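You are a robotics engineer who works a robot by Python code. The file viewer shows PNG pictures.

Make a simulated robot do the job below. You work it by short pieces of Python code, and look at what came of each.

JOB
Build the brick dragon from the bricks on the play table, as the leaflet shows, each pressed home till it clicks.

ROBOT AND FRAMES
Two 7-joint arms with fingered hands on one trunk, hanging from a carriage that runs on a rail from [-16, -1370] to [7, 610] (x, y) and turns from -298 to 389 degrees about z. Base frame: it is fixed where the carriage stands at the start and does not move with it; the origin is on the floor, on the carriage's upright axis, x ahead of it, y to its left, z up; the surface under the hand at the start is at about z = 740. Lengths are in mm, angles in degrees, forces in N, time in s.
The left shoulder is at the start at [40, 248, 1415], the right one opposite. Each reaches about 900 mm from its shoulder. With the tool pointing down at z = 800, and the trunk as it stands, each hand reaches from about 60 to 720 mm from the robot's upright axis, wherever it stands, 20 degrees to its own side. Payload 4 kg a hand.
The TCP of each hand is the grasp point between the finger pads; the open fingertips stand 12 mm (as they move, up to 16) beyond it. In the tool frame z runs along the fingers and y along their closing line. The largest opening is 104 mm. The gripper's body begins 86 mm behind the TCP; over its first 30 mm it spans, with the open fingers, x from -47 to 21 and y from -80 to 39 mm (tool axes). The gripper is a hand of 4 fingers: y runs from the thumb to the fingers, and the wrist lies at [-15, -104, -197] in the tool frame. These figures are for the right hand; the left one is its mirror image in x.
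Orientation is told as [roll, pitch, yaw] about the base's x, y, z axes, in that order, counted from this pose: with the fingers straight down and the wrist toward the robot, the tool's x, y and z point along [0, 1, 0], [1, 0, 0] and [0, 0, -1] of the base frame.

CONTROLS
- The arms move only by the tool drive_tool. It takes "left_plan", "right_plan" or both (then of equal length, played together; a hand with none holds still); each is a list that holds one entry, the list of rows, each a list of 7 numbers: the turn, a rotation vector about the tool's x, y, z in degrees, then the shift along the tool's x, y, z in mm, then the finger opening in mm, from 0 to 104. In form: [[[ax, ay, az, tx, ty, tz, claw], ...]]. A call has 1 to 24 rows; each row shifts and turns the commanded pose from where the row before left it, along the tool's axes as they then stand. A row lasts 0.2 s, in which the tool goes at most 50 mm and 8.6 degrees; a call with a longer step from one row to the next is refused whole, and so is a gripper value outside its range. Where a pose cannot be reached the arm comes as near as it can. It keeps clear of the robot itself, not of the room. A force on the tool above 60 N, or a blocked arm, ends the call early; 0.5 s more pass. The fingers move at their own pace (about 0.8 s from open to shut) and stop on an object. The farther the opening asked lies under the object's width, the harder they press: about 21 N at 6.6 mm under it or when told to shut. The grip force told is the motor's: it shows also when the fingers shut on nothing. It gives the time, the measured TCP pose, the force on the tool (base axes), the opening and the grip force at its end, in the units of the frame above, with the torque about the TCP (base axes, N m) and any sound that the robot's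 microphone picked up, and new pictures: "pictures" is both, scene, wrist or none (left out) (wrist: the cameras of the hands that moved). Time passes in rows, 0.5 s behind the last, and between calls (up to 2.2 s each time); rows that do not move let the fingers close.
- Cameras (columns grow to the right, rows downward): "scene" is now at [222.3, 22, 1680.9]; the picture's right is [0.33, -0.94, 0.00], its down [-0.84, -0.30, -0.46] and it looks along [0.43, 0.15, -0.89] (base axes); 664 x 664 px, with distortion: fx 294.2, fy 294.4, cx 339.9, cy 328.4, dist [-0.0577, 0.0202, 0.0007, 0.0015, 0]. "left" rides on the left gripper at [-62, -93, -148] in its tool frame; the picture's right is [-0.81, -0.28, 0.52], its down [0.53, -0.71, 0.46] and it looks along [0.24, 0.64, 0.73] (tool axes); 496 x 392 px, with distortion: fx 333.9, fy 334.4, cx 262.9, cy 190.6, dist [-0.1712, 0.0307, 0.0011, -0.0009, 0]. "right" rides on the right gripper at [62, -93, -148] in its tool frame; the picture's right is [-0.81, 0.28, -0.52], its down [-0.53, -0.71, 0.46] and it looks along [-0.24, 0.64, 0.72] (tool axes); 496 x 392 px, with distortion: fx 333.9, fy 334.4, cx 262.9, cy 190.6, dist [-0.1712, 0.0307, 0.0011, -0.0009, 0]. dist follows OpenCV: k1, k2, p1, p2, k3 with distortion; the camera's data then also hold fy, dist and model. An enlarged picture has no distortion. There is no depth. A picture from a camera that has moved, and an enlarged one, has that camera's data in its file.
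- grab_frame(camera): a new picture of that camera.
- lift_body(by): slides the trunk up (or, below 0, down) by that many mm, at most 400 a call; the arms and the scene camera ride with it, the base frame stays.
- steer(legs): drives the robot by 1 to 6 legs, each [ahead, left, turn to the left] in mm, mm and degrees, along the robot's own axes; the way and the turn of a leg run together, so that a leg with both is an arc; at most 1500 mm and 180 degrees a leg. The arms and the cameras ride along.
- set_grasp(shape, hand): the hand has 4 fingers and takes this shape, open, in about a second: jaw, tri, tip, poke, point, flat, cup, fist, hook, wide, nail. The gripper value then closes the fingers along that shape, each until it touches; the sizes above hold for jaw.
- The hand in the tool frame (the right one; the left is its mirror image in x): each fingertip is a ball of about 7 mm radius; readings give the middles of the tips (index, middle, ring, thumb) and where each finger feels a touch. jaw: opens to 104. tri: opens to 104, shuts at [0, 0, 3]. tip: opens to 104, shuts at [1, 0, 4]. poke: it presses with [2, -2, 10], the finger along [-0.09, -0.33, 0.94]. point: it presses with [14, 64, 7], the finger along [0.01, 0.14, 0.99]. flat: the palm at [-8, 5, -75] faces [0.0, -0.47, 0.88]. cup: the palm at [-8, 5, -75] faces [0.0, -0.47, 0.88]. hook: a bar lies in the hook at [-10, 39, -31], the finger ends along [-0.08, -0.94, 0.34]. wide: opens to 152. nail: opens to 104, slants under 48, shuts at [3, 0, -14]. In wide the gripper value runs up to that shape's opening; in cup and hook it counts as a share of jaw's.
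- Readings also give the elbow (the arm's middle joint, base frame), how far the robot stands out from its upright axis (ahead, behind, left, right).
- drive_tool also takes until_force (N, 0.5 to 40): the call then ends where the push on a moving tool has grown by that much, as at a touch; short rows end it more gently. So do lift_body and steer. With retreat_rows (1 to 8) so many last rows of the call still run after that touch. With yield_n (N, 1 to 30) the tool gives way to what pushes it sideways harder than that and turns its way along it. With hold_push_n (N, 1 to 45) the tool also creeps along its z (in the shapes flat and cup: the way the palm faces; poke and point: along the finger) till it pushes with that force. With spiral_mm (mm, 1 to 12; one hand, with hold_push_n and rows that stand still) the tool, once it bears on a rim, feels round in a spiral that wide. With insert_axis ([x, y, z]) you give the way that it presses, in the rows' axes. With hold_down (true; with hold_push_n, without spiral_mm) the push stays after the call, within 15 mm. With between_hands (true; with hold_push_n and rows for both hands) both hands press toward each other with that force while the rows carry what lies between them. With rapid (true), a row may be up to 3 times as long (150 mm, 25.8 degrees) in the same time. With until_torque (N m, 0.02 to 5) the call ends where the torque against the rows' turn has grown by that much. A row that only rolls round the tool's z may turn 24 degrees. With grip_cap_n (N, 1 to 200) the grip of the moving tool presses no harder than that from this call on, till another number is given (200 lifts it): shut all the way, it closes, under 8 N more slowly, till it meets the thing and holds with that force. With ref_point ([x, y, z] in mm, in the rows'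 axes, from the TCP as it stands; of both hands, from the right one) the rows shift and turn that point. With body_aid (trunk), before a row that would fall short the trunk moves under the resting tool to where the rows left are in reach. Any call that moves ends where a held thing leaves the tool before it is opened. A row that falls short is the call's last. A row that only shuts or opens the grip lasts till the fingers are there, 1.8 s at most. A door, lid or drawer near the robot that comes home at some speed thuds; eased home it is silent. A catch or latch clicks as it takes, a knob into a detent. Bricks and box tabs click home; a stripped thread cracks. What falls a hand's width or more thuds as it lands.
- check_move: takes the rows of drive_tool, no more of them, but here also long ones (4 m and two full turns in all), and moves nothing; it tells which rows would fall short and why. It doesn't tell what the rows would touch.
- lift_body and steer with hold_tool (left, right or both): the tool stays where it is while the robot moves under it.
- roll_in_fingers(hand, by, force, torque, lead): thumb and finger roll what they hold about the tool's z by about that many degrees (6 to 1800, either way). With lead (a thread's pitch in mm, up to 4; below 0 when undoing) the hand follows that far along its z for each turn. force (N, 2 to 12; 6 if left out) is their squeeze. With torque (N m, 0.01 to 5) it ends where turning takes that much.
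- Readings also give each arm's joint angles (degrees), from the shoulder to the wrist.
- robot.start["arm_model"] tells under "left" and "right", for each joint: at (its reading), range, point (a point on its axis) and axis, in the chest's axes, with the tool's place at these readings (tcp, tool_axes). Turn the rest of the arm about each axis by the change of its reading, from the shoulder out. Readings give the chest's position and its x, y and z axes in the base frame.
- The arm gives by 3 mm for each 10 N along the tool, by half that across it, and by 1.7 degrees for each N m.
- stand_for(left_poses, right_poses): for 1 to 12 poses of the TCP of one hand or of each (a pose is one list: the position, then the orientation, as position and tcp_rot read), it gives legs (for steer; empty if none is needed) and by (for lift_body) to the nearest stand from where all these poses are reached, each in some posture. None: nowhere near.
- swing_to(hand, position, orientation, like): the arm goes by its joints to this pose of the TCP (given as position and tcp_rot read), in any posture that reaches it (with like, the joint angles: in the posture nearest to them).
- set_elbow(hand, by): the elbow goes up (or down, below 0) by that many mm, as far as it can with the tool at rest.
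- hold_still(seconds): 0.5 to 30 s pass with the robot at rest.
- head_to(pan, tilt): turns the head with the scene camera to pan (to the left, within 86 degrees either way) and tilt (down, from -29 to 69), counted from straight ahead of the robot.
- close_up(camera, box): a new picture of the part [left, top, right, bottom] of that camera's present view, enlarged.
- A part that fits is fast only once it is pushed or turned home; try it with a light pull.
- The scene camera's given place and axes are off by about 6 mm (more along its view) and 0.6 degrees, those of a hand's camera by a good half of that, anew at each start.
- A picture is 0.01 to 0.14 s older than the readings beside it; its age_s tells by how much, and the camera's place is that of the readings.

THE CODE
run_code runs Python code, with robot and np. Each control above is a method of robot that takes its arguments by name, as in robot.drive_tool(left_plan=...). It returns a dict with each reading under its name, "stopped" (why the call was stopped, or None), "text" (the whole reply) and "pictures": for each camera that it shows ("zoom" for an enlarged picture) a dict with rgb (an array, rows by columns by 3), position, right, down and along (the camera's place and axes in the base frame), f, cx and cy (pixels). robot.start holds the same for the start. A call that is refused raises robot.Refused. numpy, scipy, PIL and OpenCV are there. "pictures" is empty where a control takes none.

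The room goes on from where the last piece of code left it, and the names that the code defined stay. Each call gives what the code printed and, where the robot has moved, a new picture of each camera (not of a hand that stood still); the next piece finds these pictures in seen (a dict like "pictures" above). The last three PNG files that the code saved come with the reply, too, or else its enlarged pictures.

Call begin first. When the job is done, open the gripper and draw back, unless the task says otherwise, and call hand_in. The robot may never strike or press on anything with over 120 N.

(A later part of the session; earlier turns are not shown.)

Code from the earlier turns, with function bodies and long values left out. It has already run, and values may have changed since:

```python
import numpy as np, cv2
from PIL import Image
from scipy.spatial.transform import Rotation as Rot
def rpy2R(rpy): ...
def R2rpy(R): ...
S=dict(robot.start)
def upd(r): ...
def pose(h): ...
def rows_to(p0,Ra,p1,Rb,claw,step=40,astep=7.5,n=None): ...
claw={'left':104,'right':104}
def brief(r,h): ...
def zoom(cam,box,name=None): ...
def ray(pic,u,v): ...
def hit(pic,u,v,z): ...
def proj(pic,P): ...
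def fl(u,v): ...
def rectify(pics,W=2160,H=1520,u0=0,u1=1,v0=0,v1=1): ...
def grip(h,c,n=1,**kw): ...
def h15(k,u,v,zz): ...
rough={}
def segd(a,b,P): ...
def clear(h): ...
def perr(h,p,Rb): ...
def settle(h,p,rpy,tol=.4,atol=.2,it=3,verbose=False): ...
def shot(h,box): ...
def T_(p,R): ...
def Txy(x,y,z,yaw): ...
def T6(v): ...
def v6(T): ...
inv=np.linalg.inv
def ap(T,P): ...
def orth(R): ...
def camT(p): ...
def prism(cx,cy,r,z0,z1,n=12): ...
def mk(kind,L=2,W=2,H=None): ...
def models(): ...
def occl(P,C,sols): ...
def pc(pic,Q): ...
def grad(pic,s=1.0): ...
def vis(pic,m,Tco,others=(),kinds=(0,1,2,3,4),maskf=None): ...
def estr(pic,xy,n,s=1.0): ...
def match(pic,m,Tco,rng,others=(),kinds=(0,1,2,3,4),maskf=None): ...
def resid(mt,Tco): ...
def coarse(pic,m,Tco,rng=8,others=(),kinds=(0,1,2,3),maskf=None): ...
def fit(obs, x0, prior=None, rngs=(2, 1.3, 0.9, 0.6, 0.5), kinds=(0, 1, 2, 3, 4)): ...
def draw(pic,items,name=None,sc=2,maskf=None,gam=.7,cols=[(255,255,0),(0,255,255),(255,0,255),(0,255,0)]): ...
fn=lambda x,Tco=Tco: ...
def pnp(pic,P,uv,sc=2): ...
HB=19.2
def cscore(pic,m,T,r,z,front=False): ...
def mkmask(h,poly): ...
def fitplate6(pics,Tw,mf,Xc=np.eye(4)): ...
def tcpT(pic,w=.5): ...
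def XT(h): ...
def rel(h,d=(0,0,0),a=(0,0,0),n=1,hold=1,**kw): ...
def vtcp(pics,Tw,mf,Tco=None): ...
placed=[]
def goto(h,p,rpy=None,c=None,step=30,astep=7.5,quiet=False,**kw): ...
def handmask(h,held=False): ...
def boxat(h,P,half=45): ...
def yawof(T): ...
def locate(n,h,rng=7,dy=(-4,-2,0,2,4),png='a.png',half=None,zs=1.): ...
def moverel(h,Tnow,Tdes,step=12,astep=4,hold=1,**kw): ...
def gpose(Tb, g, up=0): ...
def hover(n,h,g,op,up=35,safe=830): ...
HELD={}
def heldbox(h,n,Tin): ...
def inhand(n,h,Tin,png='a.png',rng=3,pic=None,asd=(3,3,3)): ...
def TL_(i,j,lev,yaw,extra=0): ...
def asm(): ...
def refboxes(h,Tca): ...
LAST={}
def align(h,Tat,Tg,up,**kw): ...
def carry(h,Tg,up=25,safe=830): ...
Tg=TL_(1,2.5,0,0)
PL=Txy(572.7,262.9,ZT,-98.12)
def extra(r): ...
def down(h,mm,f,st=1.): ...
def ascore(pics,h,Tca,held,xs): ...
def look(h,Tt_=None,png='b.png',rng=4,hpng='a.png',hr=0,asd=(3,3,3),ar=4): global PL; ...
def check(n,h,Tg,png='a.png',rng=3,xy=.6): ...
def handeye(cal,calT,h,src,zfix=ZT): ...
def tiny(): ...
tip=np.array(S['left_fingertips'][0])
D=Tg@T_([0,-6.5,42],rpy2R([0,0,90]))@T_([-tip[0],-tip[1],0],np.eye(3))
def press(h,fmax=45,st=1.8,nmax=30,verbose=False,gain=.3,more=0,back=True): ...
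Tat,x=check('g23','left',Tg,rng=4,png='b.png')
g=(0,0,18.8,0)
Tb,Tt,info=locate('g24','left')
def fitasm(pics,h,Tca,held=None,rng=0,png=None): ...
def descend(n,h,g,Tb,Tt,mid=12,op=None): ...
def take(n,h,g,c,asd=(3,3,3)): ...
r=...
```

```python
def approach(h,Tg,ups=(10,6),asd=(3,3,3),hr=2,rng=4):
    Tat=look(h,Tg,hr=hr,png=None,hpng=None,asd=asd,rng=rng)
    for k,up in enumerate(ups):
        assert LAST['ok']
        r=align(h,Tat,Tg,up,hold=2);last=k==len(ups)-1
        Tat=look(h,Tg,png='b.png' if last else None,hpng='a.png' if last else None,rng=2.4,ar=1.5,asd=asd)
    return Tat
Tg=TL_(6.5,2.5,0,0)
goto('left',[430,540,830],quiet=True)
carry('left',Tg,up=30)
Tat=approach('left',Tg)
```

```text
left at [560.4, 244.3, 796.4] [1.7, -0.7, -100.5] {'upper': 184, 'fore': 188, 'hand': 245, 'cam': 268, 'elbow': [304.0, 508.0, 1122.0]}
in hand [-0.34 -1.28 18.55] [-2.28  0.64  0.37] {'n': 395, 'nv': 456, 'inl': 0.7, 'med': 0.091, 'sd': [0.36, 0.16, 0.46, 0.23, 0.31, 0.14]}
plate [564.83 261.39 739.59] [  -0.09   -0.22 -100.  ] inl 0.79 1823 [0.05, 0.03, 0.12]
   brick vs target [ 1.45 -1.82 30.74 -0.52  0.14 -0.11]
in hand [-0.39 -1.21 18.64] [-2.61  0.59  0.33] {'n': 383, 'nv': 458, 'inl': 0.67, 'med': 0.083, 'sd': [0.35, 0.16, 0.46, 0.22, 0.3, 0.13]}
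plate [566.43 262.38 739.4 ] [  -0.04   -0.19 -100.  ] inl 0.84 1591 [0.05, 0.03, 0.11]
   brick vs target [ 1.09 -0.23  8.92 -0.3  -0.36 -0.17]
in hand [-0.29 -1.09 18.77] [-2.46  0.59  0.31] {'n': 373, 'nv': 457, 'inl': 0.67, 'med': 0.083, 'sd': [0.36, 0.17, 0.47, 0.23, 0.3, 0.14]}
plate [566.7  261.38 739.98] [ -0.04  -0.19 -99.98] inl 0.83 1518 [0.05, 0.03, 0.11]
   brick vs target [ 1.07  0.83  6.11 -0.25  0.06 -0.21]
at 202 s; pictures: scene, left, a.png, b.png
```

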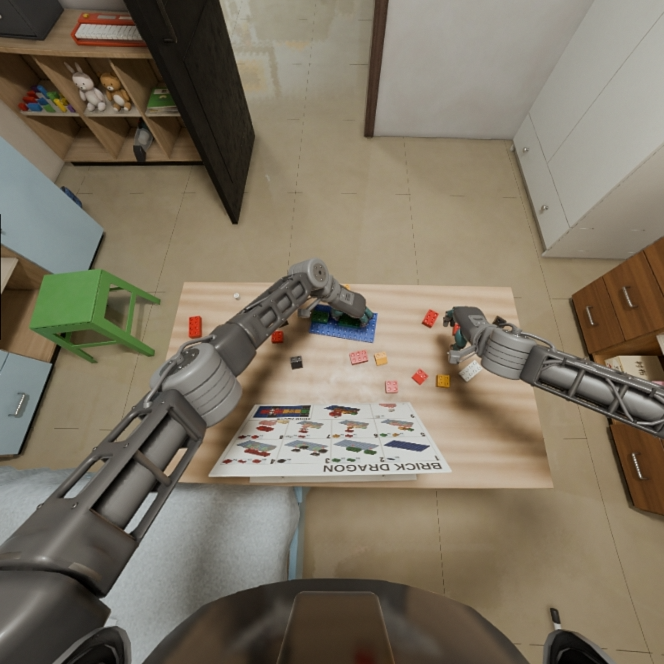

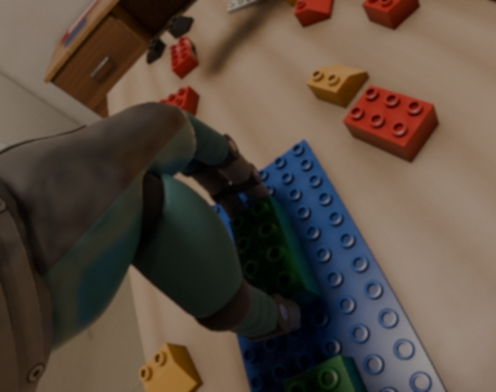

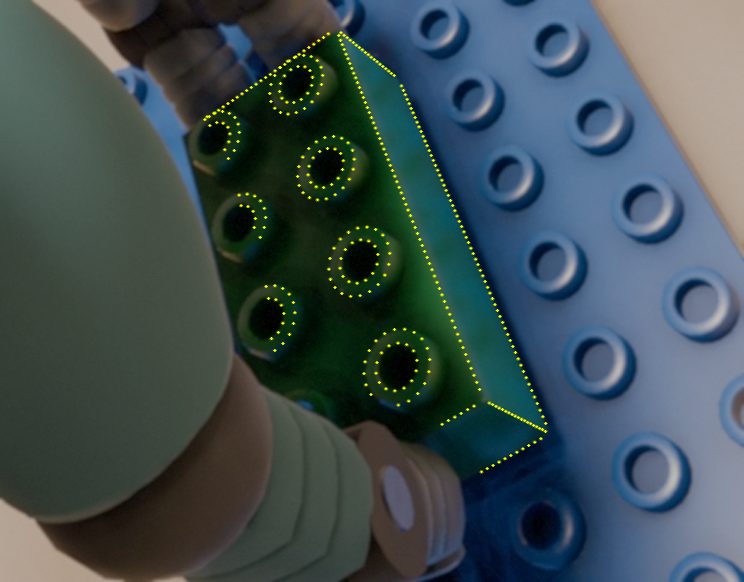

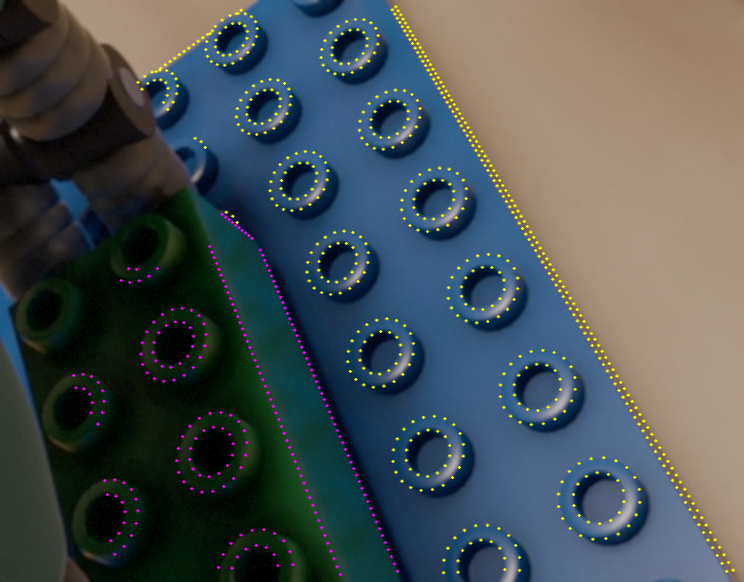

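```python
def fine(h,Tg,Tat,up=5,tol=.6,it=3,asd=(3,3,3)):
    for k in range(it):
        E=LAST['E']
        if np.hypot(E[0],E[1])<tol and abs(E[5])<1.2 and E[2]<up+1.5: break
        r=align(h,Tat,Tg,up,hold=1);Tat=look(h,Tg,png=None,hpng=None,rng=1.8,ar=1.5,asd=asd)
    return Tat
Tat=fine('left',Tg,Tat)
r=down('left',6,3)
Tat=look('left',Tg,png=None,hpng=None,rng=3)
E=LAST['E']
if E[2]<3.2 and np.hypot(E[0],E[1])<1.2:
    clk=press('left',34,verbose=True)
    Tat=look('left',Tg,png=None,rng=3)
tiny()
```

```text
in hand [-0.3  -1.25 20.56] [-1.61  0.58  0.24] {'n': 394, 'nv': 467, 'inl': 0.68, 'med': 0.08, 'sd': [0.34, 0.16, 0.44, 0.22, 0.3, 0.13]}
plate [565.62 261.53 738.75] [  -0.07   -0.19 -100.07] inl 0.81 1529 [0.05, 0.03, 0.11]
   brick vs target [-0.13  0.23  4.27  1.1   0.18  0.29]
left pos [562.1, 245.7, 770.7] rot [2.6, -0.6, -100.0] F [-0.1, 0.0, 0.3] w 57.1 gf 14.8 stop stopped in row 3 (left hand): the force on the tool changed by as much as was asked; the commanded pose now lies on the row's line, as far along as the tool got t 203.8
[0.02, -0.01, -0.01] ["stopped in row 3 (left hand): the force on the tool changed by as much as was asked; the commanded pose now lies on the row's line, as far along as the tool got"]
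in hand [-0.69 -1.25 20.96] [-3.45  0.91  0.1 ] {'n': 398, 'nv': 472, 'inl': 0.7, 'med': 0.081, 'sd': [0.33, 0.16, 0.43, 0.22, 0.29, 0.13]}
plate [564.78 262.07 739.2 ] [  -0.06   -0.18 -100.02] inl 0.85 1538 [0.05, 0.03, 0.11]
   brick vs target [-0.06  0.06  3.51 -0.78  0.52  0.17]
at 204 s; pictures: scene, t.png
```

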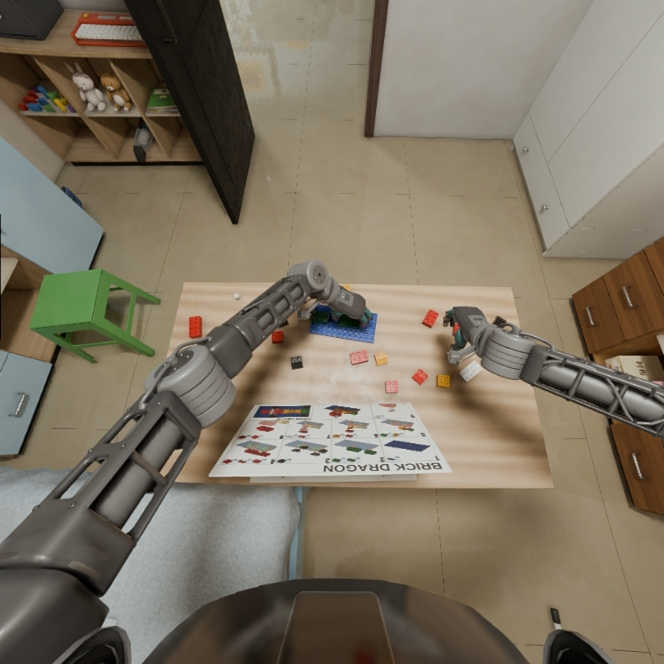

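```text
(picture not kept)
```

```python
clk=press('left',34,verbose=True)
Tat=look('left',Tg,png=None,rng=3)
```

```text
[562.2, 245.8, 770.5] [-1.3 -0.8  2.7] [0.0, -0.02, -0.05] [[-8.2, 30.9, 3.8], [7.9, 31.0, 3.9], None, [0.2, -32.2, 3.0]] []
[561.7, 246.4, 769.7] [-1.3  0.2  7.4] [-0.01, 0.01, -0.05] [[-8.3, 31.2, 4.1], [7.7, 31.3, 4.3], None, [-0.7, -33.8, 3.1]] []
[563.9, 244.5, 770.1] [-2.5  0.9 10.6] [0.1, -0.03, -0.02] [[-7.4, 30.6, 4.4], [7.6, 30.5, 4.9], None, [0.3, -32.5, 2.0]] []
[564.0, 244.5, 769.9] [-1.2  1.9  9.9] [0.06, 0.01, 0.01] [[-8.0, 31.3, 4.1], [8.2, 31.9, 4.4], None, [0.4, -33.1, 2.8]] []
[562.1, 245.5, 768.7] [-0.9  1.8 12.2] [0.06, 0.0, -0.05] [[-8.1, 30.8, 3.7], [8.8, 29.8, 2.7], None, [-0.6, -32.7, 2.6]] []
[562.7, 245.9, 767.7] [-1.2  0.1 12.4] [0.03, -0.02, -0.02] [[-7.9, 31.0, 3.5], [8.9, 29.9, 3.3], None, [-0.6, -32.6, 3.4]] []
[562.3, 246.3, 764.5] [-1.  -0.6 12.3] [-0.01, 0.03, -0.05] [[-7.2, 30.9, 4.3], [8.7, 30.9, 3.0], None, [0.0, -33.1, 3.2]] []
[563.4, 245.2, 764.4] [-0.5 -0.2 13.5] [0.03, -0.05, -0.06] [[-8.5, 30.9, 4.4], [9.4, 30.9, 3.6], None, [-0.1, -32.4, 2.8]] []
[563.3, 246.0, 762.5] [-2.4  0.8 15.6] [-0.09, 0.07, -0.03] [[-9.1, 33.1, 6.5], [9.3, 30.1, 2.6], None, [-0.1, -33.3, 3.2]] []
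[563.4, 245.9, 762.1] [-1.8  1.5 18.1] [-0.03, 0.05, 0.01] [[-10.1, 34.3, 7.0], [8.7, 30.2, 2.9], None, [-0.3, -33.1, 4.0]] []
[564.2, 246.0, 761.5] [-4.4  2.5 24.4] [0.05, 0.11, 0.01] [[-11.0, 35.1, 8.9], [9.2, 29.8, 4.0], None, [-0.6, -36.0, 5.5]] []
[564.0, 246.4, 761.5] [-2.5  1.8 25.1] [-0.01, 0.12, -0.02] [[-11.7, 34.7, 9.6], [7.3, 29.9, 3.2], None, [-0.2, -36.4, 4.8]] []
[564.0, 246.4, 761.5] [-2.3  2.5 29.5] [0.0, 0.13, -0.01] [[-11.8, 35.3, 9.5], [7.9, 30.4, 3.4], None, [0.8, -37.0, 6.1]] []
[564.0, 246.2, 761.5] [-3.5  2.5 33.5] [0.08, 0.18, -0.01] [[-12.0, 34.1, 10.9], [8.2, 30.2, 2.9], None, [-0.7, -37.7, 5.9]] []
[564.2, 245.8, 761.4] [-5.3  4.8 40.1] [0.22, 0.22, -0.01] [[-12.5, 35.0, 9.8], [8.4, 29.6, 3.0], None, [0.0, -39.2, 6.9]] []
press [2.7, 7.4, 10.6, 9.9, 12.2, 12.4, 12.3, 13.5, 15.6, 18.1, 24.4, 25.1, 29.5, 33.5, 40.1] F [-5.3  4.8 40.1] moved [ -5.16   2.94 -27.  ] [[-12.5, 35.0, 9.8], [8.4, 29.6, 3.0], None, [0.0, -39.2, 6.9]]
[]in hand [ 0.92  1.33 24.37] [-2.24  0.81  0.04] {'n': 198, 'nv': 479, 'inl': 0.31, 'med': 0.139, 'sd': [0.68, 0.3, 0.87, 0.55, 0.57, 0.25]}
plate [564.28 262.59 740.93] [  -0.1     0.07 -100.09] inl 0.36 929 [0.07, 0.04, 0.15]
POOR FIT
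   brick vs target [ 2.32  2.09 -1.24  0.44  0.13  0.21]
at 213 s; pictures: scene, a.png
```

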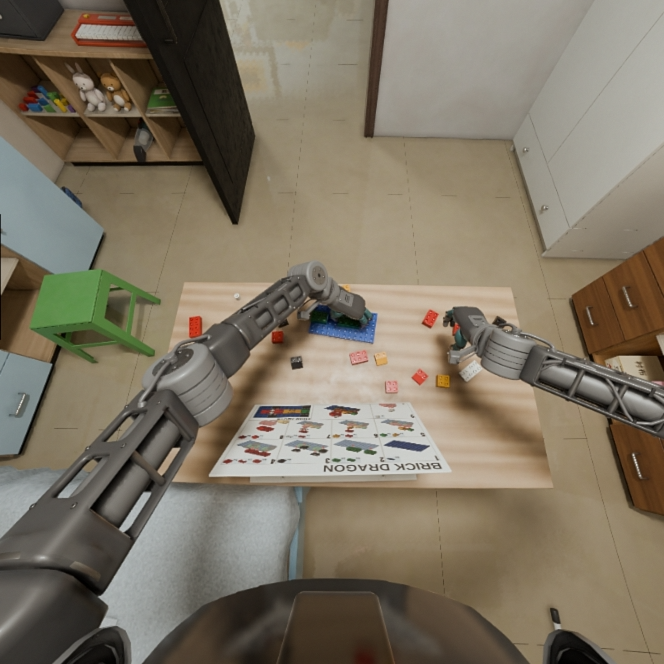

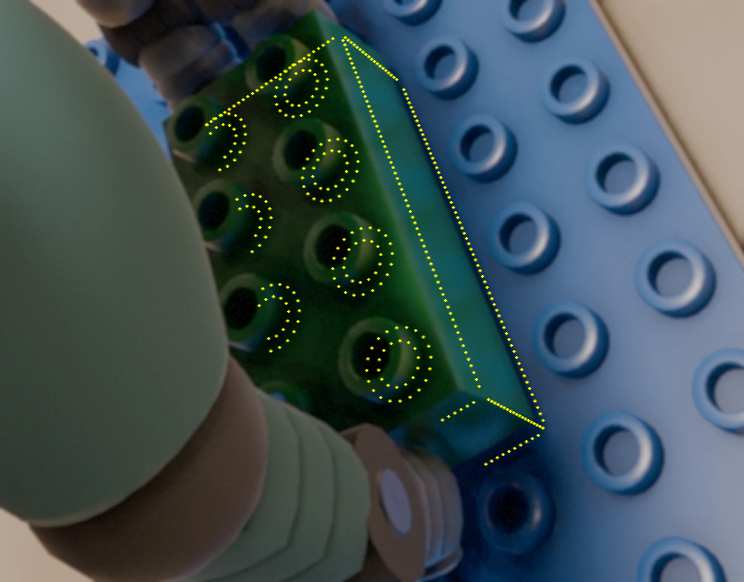

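```python
print(S['left_position'],S['left_wrist_force'])
r=down('left',10,2.5)
def release(h,op,up=32):
    r=grip(h,op,n=2);print('released',r[h+'_gripper_width'],r[h+'_wrist_force'],r.get(h+'_touch'),extra(r));HELD.pop(h,None)
    r=rel(h,(0,0,up),n=4);print(extra(r),end='');return r
r=release('left',71)
Tat,x=check('g24','left',Tg,rng=5)
```

```text
[561.9, 246.2, 772.2] [0.2, 0.1, -0.6]
left pos [560.2, 247.1, 763.1] rot [2.6, -0.7, -100.0] F [-0.7, 0.5, 0.3] w 56.8 gf 12.7 stop None t 215.6
[0.07, -0.02, 0.06] []
released 70.9 [1.1, -0.4, -1.0] None []
[]plate [562.51 263.62 738.89] [  -0.07   -0.23 -100.03] inl 0.7 1967 [0.05, 0.03, 0.11]
g24 vs seat [-0.03 -0.68  3.22 -3.11  0.16 -0.09] {'n': 550, 'nv': 588, 'inl': 0.73, 'med': 0.14, 'sd': [0.21, 0.12, 0.31, 0.23, 0.24, 0.12]}
at 218 s; pictures: scene, left, a.png
```

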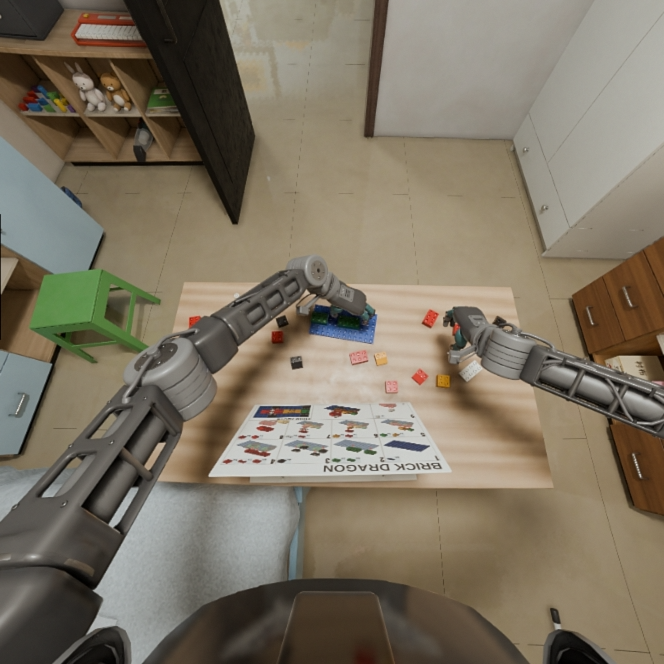

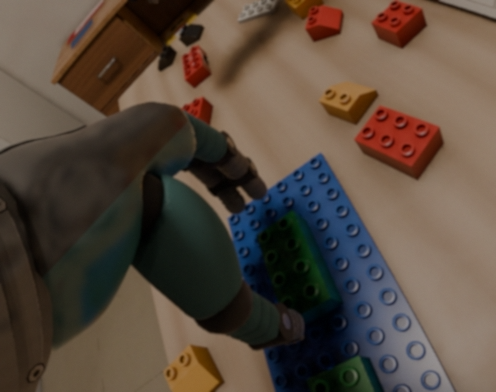

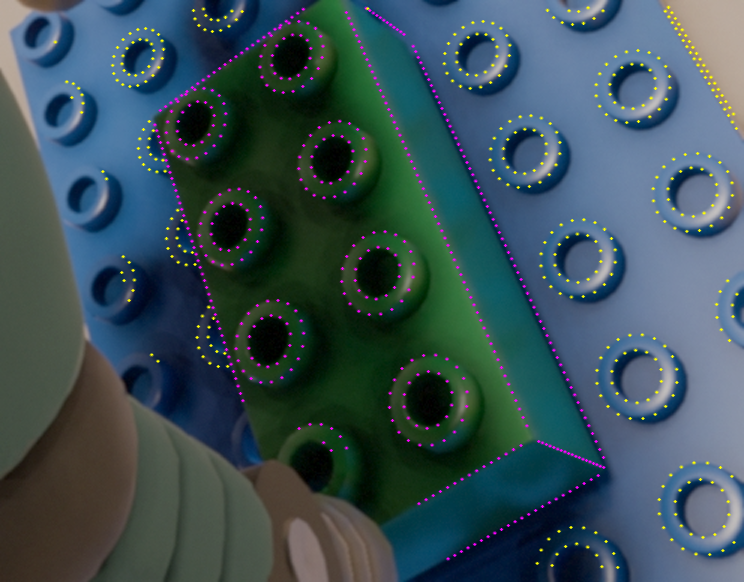

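```python
def pokeR(h,yaw,fr=1.):
    f=np.array([.09 if h=='left' else -.09,-.33,.94]);f/=np.linalg.norm(f);ax=np.cross(f,[0,0,1.]);ax=ax/np.linalg.norm(ax)*np.arccos(f[2])*fr
    return rpy2R([0,0,yaw])@Rot.from_rotvec(ax).as_matrix()
def shape(h,s,c):
    r=upd(robot.set_grasp(shape=s,hand=h));r=grip(h,c);return r
def poke(h,Tg,xy,top,yaw,fmax=35,fr=1.,verbose=False,more=0,lift=25,Tat=None):
    # yaw: the hand's turn in the plate frame; top: height of the pressed face over the piece's underside
    if S[h+'_shape']!='poke': shape(h,'poke',0);upd(robot.hold_still(seconds=.5))
    tip=np.array(S[h+'_fingertips'][0]);R=pokeR(h,yaw,fr);c=ap(Tg,np.array([[xy[0],xy[1],top+7+3.7+3]]))[0]
    if Tat is None: Tat=LAST['Tat']
    D=T_(c+[0,0,10]-R@tip,R);r=moverel(h,Tat,D,hold=2)
    Tat=look(h,png=None,rng=3,ar=1.5);assert LAST['ok']
    D=T_(c-R@tip,R);r=moverel(h,Tat,D,hold=1);print('tip',tip,'F',r[h+'_wrist_force'])
    r=rel(h,(0,0,-14),n=10,hold=0,until_force=2.5);print('touch',r[h+'_position'],r.get(h+'_touch'),extra(r)[1:])
    assert r['stopped']
    clk=press(h,fmax,verbose=verbose,more=more)
    r=rel(h,(0,0,lift),n=3,hold=1);return clk
clk=poke('left',Tg,(0,-1.5),HB,0,fmax=38,verbose=True)
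Tat=look('left',png=None,rng=5);tiny()
```

```text
plate [563.24 264.08 739.59] [  0.08  -0.12 -99.97] inl 0.58 1953 [0.07, 0.03, 0.11]
tip [-2.9  0.8  3.4] F [-0.1, -0.5, 0.4]
touch [556.7, 248.7, 789.0] None []
Traceback (most recent call last):
  File "code42", line 19, in <module>
    clk=poke('left',Tg,(0,-1.5),HB,0,fmax=38,verbose=True)
  File "code42", line 16, in poke
    assert r['stopped']
           ~^^^^^^^^^^^
AssertionError
at 224 s; pictures: scene, left, 435_zoom.png, 436_zoom.png, 437_zoom.png
```

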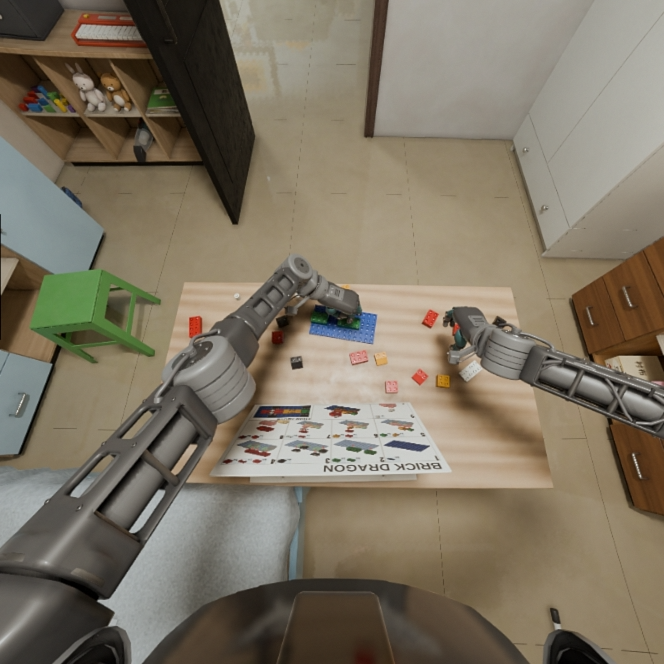

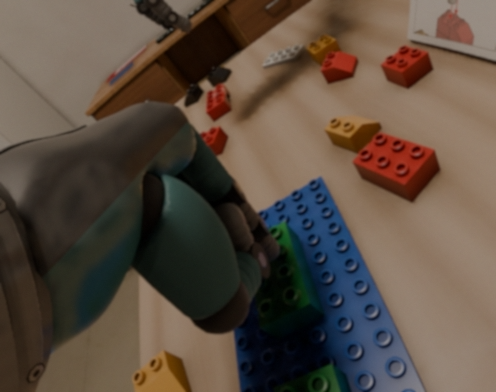

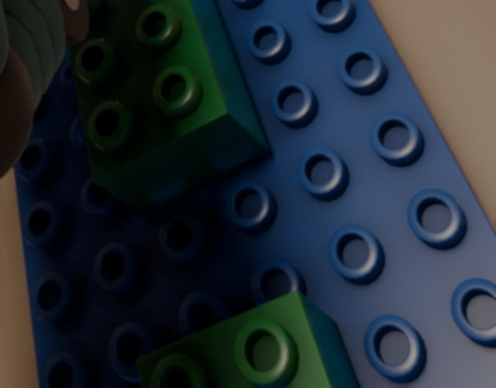

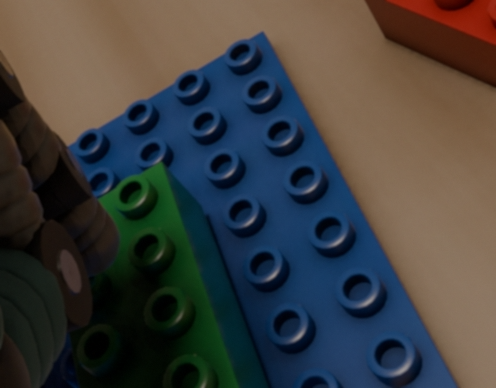

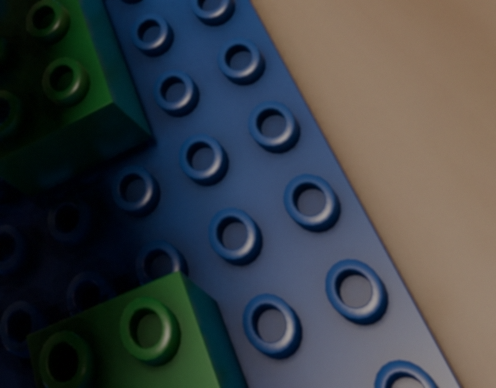

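```python
print({k:v for k,v in S.items() if k.startswith('left') or k.startswith('chest p')});print(extra(S))
p,R=pose('left');print(robot.check_move(left_plan=[rows_to(p,R,p+[0,0,-20],R,0,5)])['text'])
```

```text
{'left_position': [556.7, 248.7, 789.0], 'left_tcp_rot': [-2.3, -12.3, -99.4], 'left_wrist_force': [0.4, -0.8, 1.3], 'left_moment': [0.0, 0.01, -0.02], 'left_gripper_width': 0.2, 'left_gripper_force': 0.0, 'left_shape': 'poke', 'left_fingertips': [[-2.9, 0.8, 3.4], [9.1, -4.2, -47.3], [24.6, -7.2, -56.1], [-6.1, -3.0, -40.9]], 'left_joint angles': [55.4, -6.5, -70.0, 10.6, 115.1, -66.3, -106.4], 'left_elbow': [312.5, 460.8, 1140.8], 'chest position': [2.7, 277.7, 1317.0], "left joints allow a turn about the tool's z of": [0.0, 0.0], 'left_mean force': [-0.06, -0.03, 0.22], 'left_touch': [[-8.2, 31.9, 4.0], [9.4, 29.7, 3.4], None, [-0.3, -32.9, 3.0]], 'left hand out of reach, approached as far as the arm can': 'row 5 (row 5: the arm is stretched; short by 3.0 mm and 0.0 degrees)'}
['left hand out of reach, approached as far as the arm can: row 5 (row 5: the arm is stretched; short by 3.0 mm and 0.0 degrees)']
left hand would fall short: row 1, 2, 3 (row 1: the arm is stretched; short by 3.0 mm and 0.0 degrees; the last pose is in reach with the trunk moved by -150.0 mm; with body_aid the robot looks for a place from which the rows are in reach)
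left fingertips at the last pose, as now bent (base frame): [[554.0, 248.0, 766.0], [570.0, 261.0, 813.0], [587.0, 263.0, 820.0], [555.0, 262.0, 808.0]]
at 224 s; pictures: scene
```

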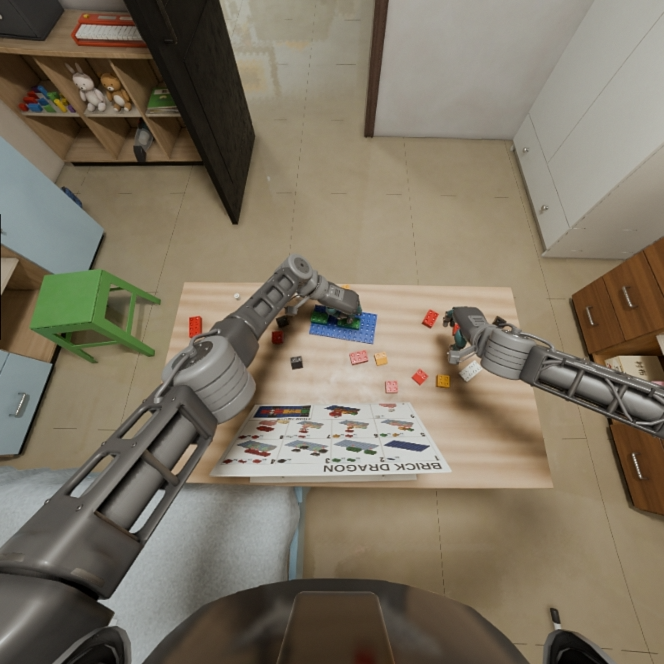

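```python
def extra(r): return [l for l in r['text'].split('\n') if not any(l.startswith(k) for k in('left_','right_','trunk travel','robot x','stands','chest','head pan','clock','right joints','left joints'))]
r=rel('left',(-10,0,30),n=3)
r=goto('left',[500,400,860],[0,0,-40])
r=goto('right',[470,-100,930],[0,0,100])
p,R=pose('right');R2=Rot.from_euler('y',50,degrees=True).as_matrix()@rpy2R([0,0,130])
c=robot.check_move(right_plan=[rows_to(p,R,np.array([380,-60,980.]),R2,46,40,7.5)]);print(c['text'])
```

```text
left at [498.4, 401.2, 858.5] [-0.2, 0.1, -40.2] {'upper': 268, 'fore': 222, 'hand': 215, 'cam': 196, 'elbow': [226.0, 752.0, 1166.0]}
right at [469.6, -99.6, 929.8] [0.3, 0.0, 100.1] {'upper': 341, 'fore': 412, 'hand': 290, 'cam': 387, 'elbow': [187.0, -262.0, 1273.0]}
every row is in reach
right fingertips at the last pose, as now bent (base frame): [[360.0, -44.0, 997.0], [369.0, -32.0, 987.0], [438.0, -50.0, 998.0], [391.0, -85.0, 963.0]]
at 233 s; pictures: scene, right, left
```

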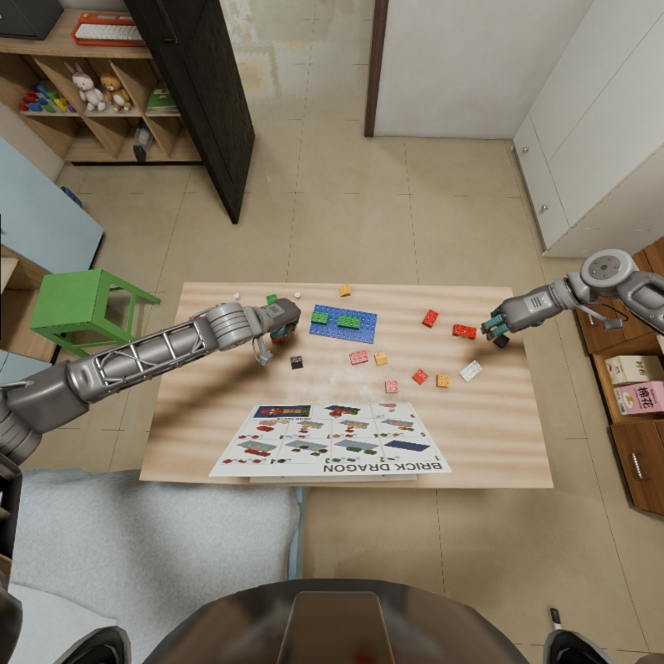

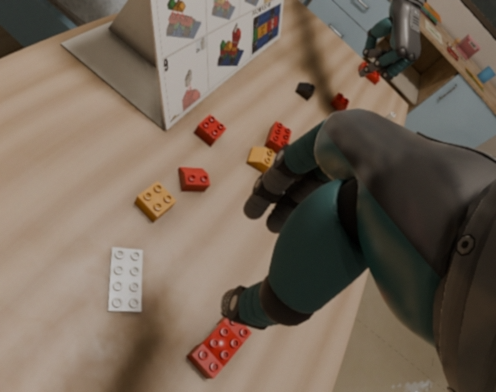

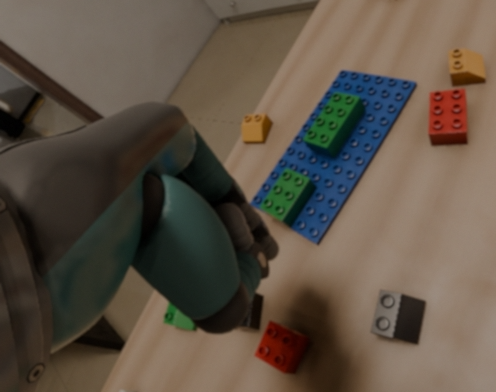

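```python
r=goto('right',[380,-60,980.],R2)
g=robot.grab_frame(camera='right')['pictures']['right'];im=cv2.resize(g['rgb'],None,fx=2,fy=2,interpolation=cv2.INTER_CUBIC)
for zz in range(900,1400,100):
    q=proj(g,[3,277,zz])[0]*2;cv2.circle(im,(int(q[0]),int(q[1])),4,(255,0,0),-1);cv2.putText(im,str(zz),(int(q[0])+6,int(q[1])),0,.6,(255,255,0),2)
Image.fromarray(im).save('a.png')
```

```text
right at [379.5, -58.4, 979.9] [42.2, -29.3, 118.4] {'upper': 323, 'fore': 379, 'hand': 223, 'cam': 408, 'elbow': [306.0, -159.0, 1270.0]}
at 236 s; pictures: scene, right, a.png
```

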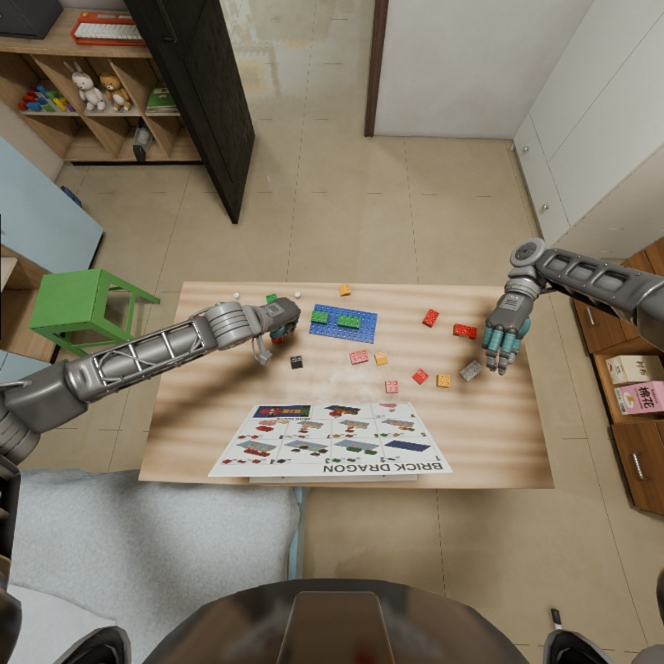

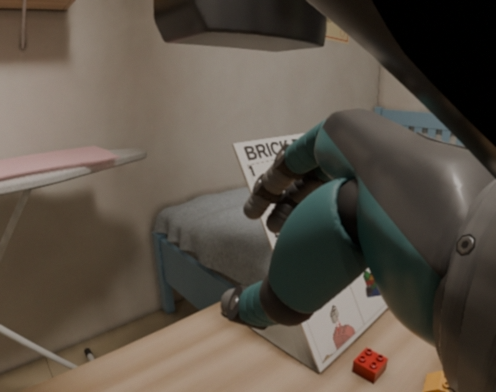

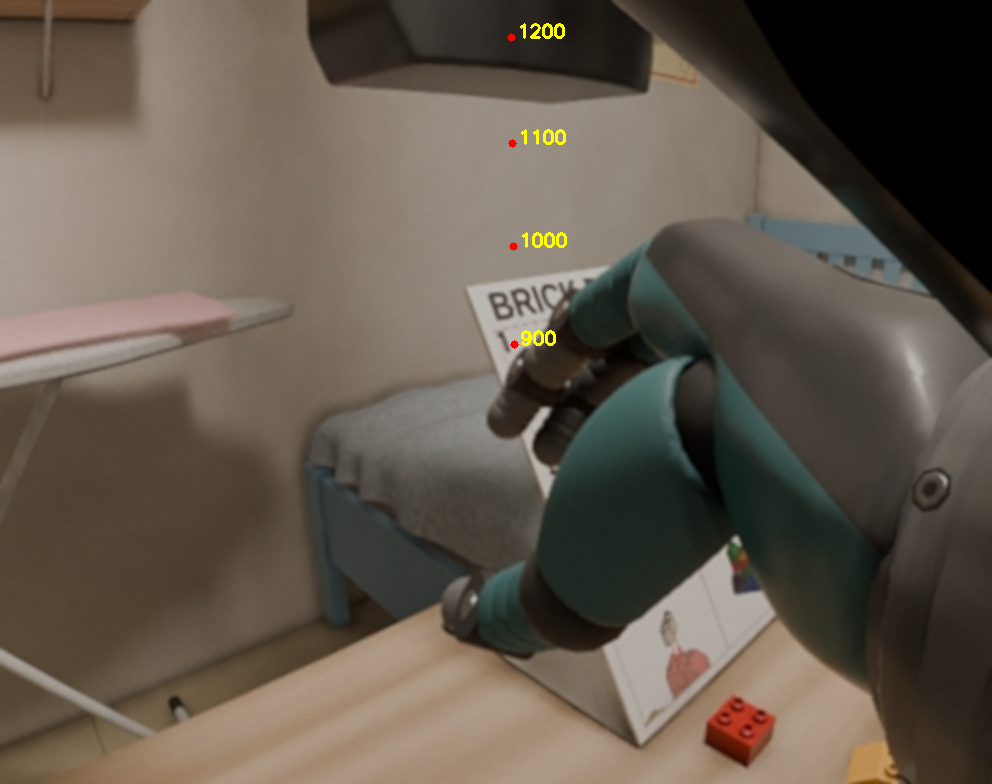

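```python
r=goto('right',[470,-80,930],[0,0,10])
r=upd(robot.lift_body(by=-85,hold_tool='both'));print(r['stopped'],r['chest position'],clear('left'),clear('right'))
for h in('left','right'):
    if S[h+'_elbow'][2]<1150: r=upd(robot.set_elbow(hand=h,by=1170-S[h+'_elbow'][2]));print(clear(h))
def drive(h,rows,**kw):
    r=upd(robot.drive_tool(**{h+'_plan':[rows]},**kw))
    if 'out of reach' in r['text']: raise Exception(str(extra(r)))
    return r
def rel(h,d=(0,0,0),a=(0,0,0),n=1,hold=1,**kw):
    p,R=pose(h);d=np.array(d,float);Rb=Rot.from_rotvec(np.radians(a)).as_matrix()@R
    return drive(h,rows_to(p,R,p+d,Rb,claw[h],n=n)+[[0,0,0,0,0,0,claw[h]]]*hold,**kw)
def moverel(h,Tnow,Tdes,step=12,astep=4,hold=1,**kw):
    return drive(h,rows_to(Tnow[:3,3],Tnow[:3,:3],Tdes[:3,3],Tdes[:3,:3],claw[h],step,astep)+[[0,0,0,0,0,0,claw[h]]]*hold,**kw)
def poke(h,Tg,xy,top,yaw,fmax=35,fr=1.,verbose=False,more=0,lift=25):
    if S[h+'_shape']!='poke': shape(h,'poke',0);upd(robot.hold_still(seconds=.5))
    tip=np.array(S[h+'_fingertips'][0]);R=pokeR(h,yaw,fr);c=ap(Tg,np.array([[xy[0],xy[1],top+7+3.7+5]]))[0]
    D=PL@T_(c+[0,0,12]-R@tip,R);goto(h,D[:3,3],D[:3,:3],step=20,quiet=True)
    Tat=look(h,png=None,rng=4,ar=2);assert LAST['ok']
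    D=T_(c-R@tip,R);r=moverel(h,Tat,D,hold=1)
    r=rel(h,(0,0,-15),n=10,hold=0,until_force=2.5);print('touch',r[h+'_position'],r.get(h+'_touch'),clear(h))
    assert r['stopped']
    clk=press(h,fmax,verbose=verbose,more=more)
    r=rel(h,(0,0,lift),n=3,hold=1);return clk
tiny()
clk=poke('left',Tg,(0,-1.5),HB,45,fmax=38,verbose=True)
Tat=look('left',png=None,rng=5)
```

```text
right at [469.8, -81.9, 930.6] [0.0, 0.0, 10.1] {'upper': 346, 'fore': 310, 'hand': 279, 'cam': 243, 'elbow': [114.0, -289.0, 1294.0]}
None [2.7, 277.6, 1231.2] {'upper': 217, 'fore': 216, 'hand': 214, 'cam': 196, 'elbow': [232.0, 763.0, 1119.0]} {'upper': 270, 'fore': 310, 'hand': 280, 'cam': 244, 'elbow': [83.0, -295.0, 1221.0]}
{'upper': 234, 'fore': 233, 'hand': 213, 'cam': 195, 'elbow': [253.0, 766.0, 1167.0]}
plate [563.47 263.63 739.9 ] [  0.09   0.02 -99.96] inl 0.61 2036 [0.05, 0.07, 0.1]
touch [560.6, 252.6, 777.8] [[-1.8, -5.0, 5.1], None, None, None] {'upper': 184, 'fore': 213, 'hand': 233, 'cam': 181, 'elbow': [316.0, 651.0, 1108.0]}
[560.0, 252.5, 777.5] [-0.5 -1.   2. ] [0.01, 0.01, 0.01] [[-3.0, -1.9, 7.0], None, None, None] []
[560.1, 252.5, 777.7] [-1.2  2.   6.6] [-0.03, 0.01, 0.02] [[-3.3, 2.2, 10.1], None, None, None] []
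[560.1, 252.6, 777.6] [-2.3  2.   8.2] [-0.03, 0.01, 0.01] [[-3.5, 2.1, 9.4], None, None, None] []
[559.9, 253.7, 776.3] [-1.8  1.9  9.9] [-0.08, -0.02, -0.02] [[-4.6, 5.0, 11.0], None, None, None] []
[561.1, 253.3, 775.3] [ 0.7  0.9 10.6] [-0.09, -0.01, 0.02] [[-3.3, 2.4, 9.6], None, None, None] []
[561.3, 253.1, 775.2] [-0.8  1.9 15.7] [-0.11, 0.02, 0.03] [[-4.1, 2.9, 9.1], None, None, None] []
[561.6, 254.6, 773.9] [-2.5  2.1 17. ] [-0.11, -0.01, 0.01] [[-4.2, 3.4, 11.1], None, None, None] []
[561.5, 254.9, 773.7] [-3.   3.  20.9] [-0.14, 0.01, -0.02] [[-3.9, 5.0, 9.0], None, None, None] []
[560.9, 255.7, 774.2] [-3.1  2.4 22.5] [-0.23, 0.0, -0.05] [[-4.3, 5.4, 10.2], None, None, None] []
[561.4, 255.5, 774.0] [-2.9  2.5 25.5] [-0.21, 0.0, -0.05] [[-4.1, 5.1, 9.4], None, None, None] []
[561.4, 255.5, 773.9] [-3.4  4.2 26.9] [-0.24, -0.04, 0.0] [[-4.0, 4.5, 10.1], None, None, None] []
[561.1, 255.9, 773.8] [-4.   3.5 30.2] [-0.3, -0.01, -0.03] [[-3.5, 7.1, 10.5], None, None, None] []
[560.0, 256.2, 773.9] [-4.3  2.6 31.5] [-0.28, -0.01, -0.03] [[-4.7, 5.3, 9.9], None, None, None] []
[559.1, 256.3, 773.4] [-4.5  3.7 34.8] [-0.38, -0.06, -0.07] [[-2.7, 8.3, 9.9], None, None, None] []
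[559.2, 256.1, 773.3] [-2.5  2.1 35.9] [-0.41, -0.04, -0.02] [[-3.4, 6.8, 10.5], None, None, None] []
[558.3, 255.3, 772.9] [-4.2  0.6 38.5] [-0.31, -0.2, -0.08] [[-1.0, 6.4, 10.6], None, None, None] ['heard: click']
press [2.0, 6.6, 8.2, 9.9, 10.6, 15.7, 17.0, 20.9, 22.5, 25.5, 26.9, 30.2, 31.5, 34.8, 35.9, 38.5, ['heard: click']] F [-4.2  0.6 38.5] moved [ -8.16   7.41 -28.8 ] [[-1.0, 6.4, 10.6], None, None, None]
[]plate [562.92 265.52 739.71] [  0.15   0.04 -99.75] inl 0.6 2112 [0.05, 0.07, 0.1]
at 263 s; pictures: scene, right, left, t.png
```

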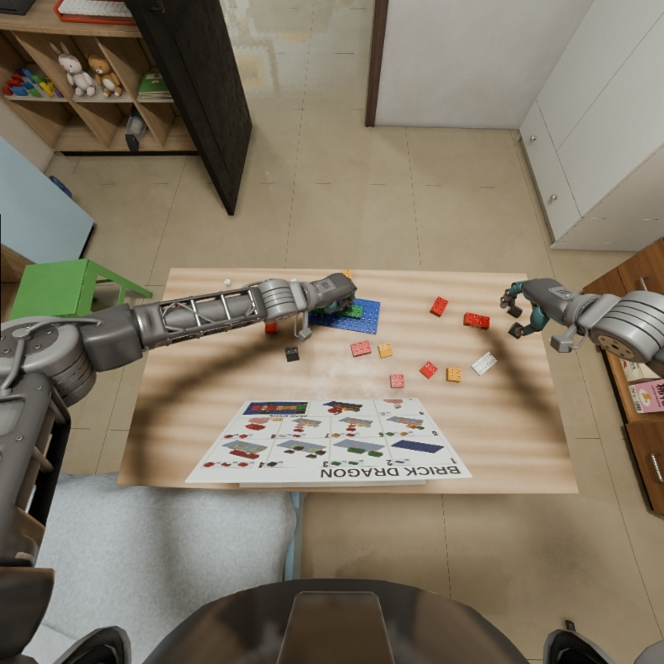

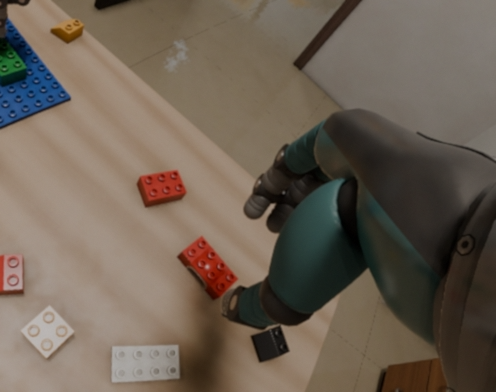

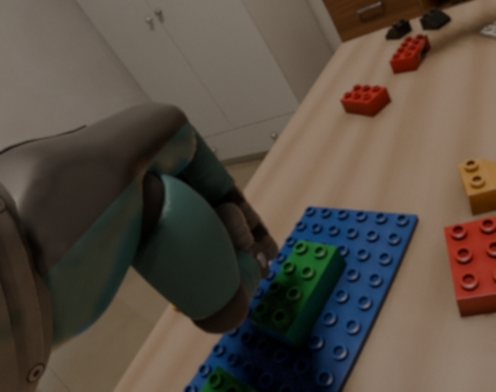

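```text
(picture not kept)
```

```python
placed.append(('g24',Tg))
for n in('ksA','ksB','gs','r22a','wA','wB','r24'): rough[n][1]-=(rough[n][1]-270)*.03
r=rel('left',(0,0,25),n=2)
shape('left','tip',48)
g=(-5.5,0,17.8,-90)
hover('ksA','left',g,48,safe=820)
Tb,Tt,info=locate('ksA','left')
```

```text
left at [567.4, 445.1, 792.3] [-0.1, -0.3, -66.7] {'upper': 244, 'fore': 309, 'hand': 254, 'cam': 237, 'elbow': [332.0, 677.0, 1242.0]}
ksA at [569.89 448.18 738.65  22.92] {'n': 255, 'nv': 288, 'inl': 0.77, 'med': 0.071, 'sd': [0.26, 0.21, 0.53, 0.2]}
at 270 s; pictures: scene, left, a.png
```

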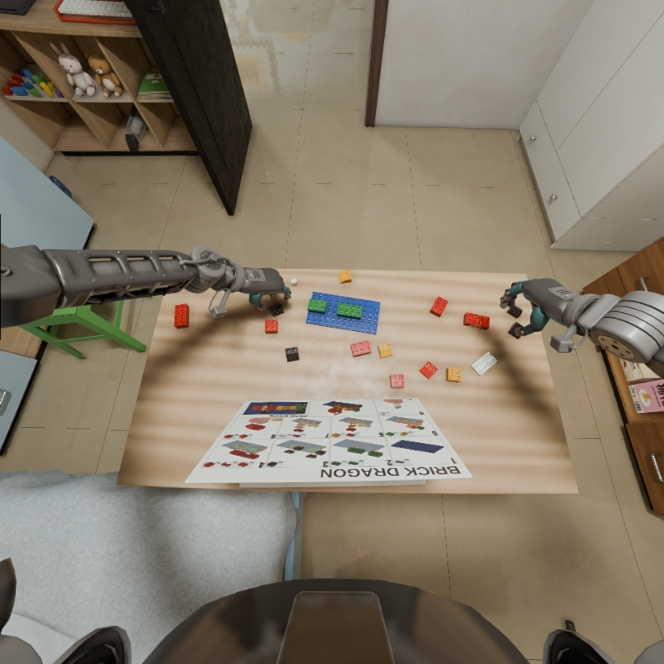

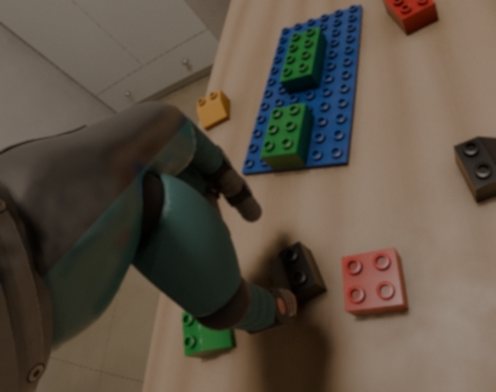

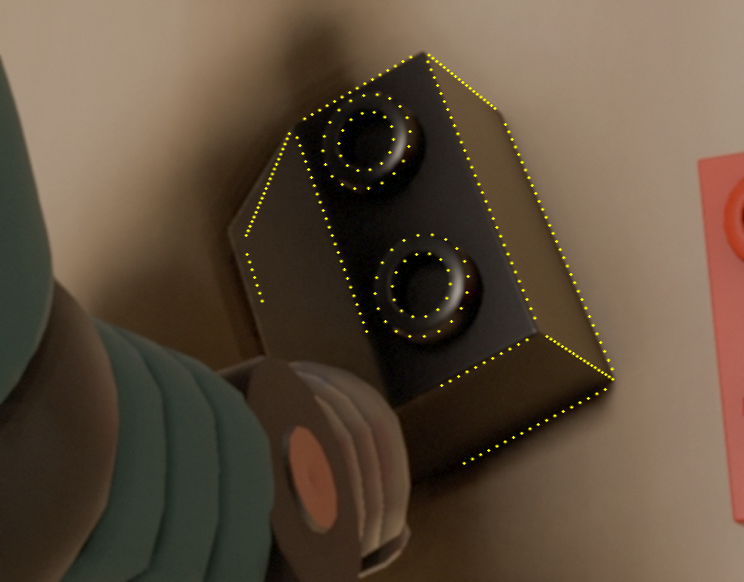

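```python
pic=shot('left',boxat('left',[570,448,750],55));Ci=inv(tcpT(pic)@XT('left'));mf=handmask('left');res=[]
for LIP in np.arange(3,8.1,.5):
    m=mk('slope');x,info=fit([(pic,m,lambda x:Ci@Txy(*x),None,mf)],[Tb[0,3],Tb[1,3],Tb[2,3],yawof(Tb)],rngs=(.5,.4));res.append((info['inl'],float(LIP)))
print(res);LIP=max(res)[1];M=models()
r=descend('ksA','left',g,Tb,Tt,op=44)
if not r['stopped']:
    Tin=take('ksA','left',g,0,asd=(6,6,6))
    for k in range(2): r=upd(robot.hold_still(seconds=.5));inhand('ksA','left',HELD['left'][1],png=None,rng=0)
```

```text
[(0.77, 3.0), (0.78, 3.5), (0.79, 4.0), (0.81, 4.5), (0.82, 5.0), (0.84, 5.5), (0.84, 6.0), (0.83, 6.5), (0.88, 7.0), (0.85, 7.5), (0.8, 8.0)]
ksA at [570.   447.63 738.63  22.8 ] {'n': 273, 'nv': 292, 'inl': 0.84, 'med': 0.062, 'sd': [0.24, 0.2, 0.45, 0.19]}
left pos [565.3, 447.0, 758.6] rot [0.0, 0.2, -67.4] F [-0.3, -0.2, -0.7] w 44.7 gf 0.1 stop None t 273.0
{'upper': 232, 'fore': 292, 'hand': 247, 'cam': 219, 'elbow': [328.0, 676.0, 1210.0]} None
w 27.2 gf 21.3 [[-0.3, 15.4, 2.8], None, None, [-0.5, -14.7, 2.3]]
w 26.8 gf 21.1 []
in hand [ 5.8   0.51 18.59] [ 2.57  0.32 89.95] {'n': 209, 'nv': 236, 'inl': 0.81, 'med': 0.045, 'sd': [0.25, 0.54, 0.66, 0.62, 0.31, 0.24]}
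in hand [ 5.8   0.51 18.6 ] [ 2.65  0.31 89.95] {'n': 206, 'nv': 236, 'inl': 0.82, 'med': 0.044, 'sd': [0.26, 0.57, 0.63, 0.61, 0.3, 0.24]}
in hand [ 5.76  0.43 18.51] [ 2.73  0.34 89.96] {'n': 211, 'nv': 236, 'inl': 0.8, 'med': 0.047, 'sd': [0.26, 0.57, 0.63, 0.62, 0.3, 0.24]}
at 277 s; pictures: scene, left, a.png
```

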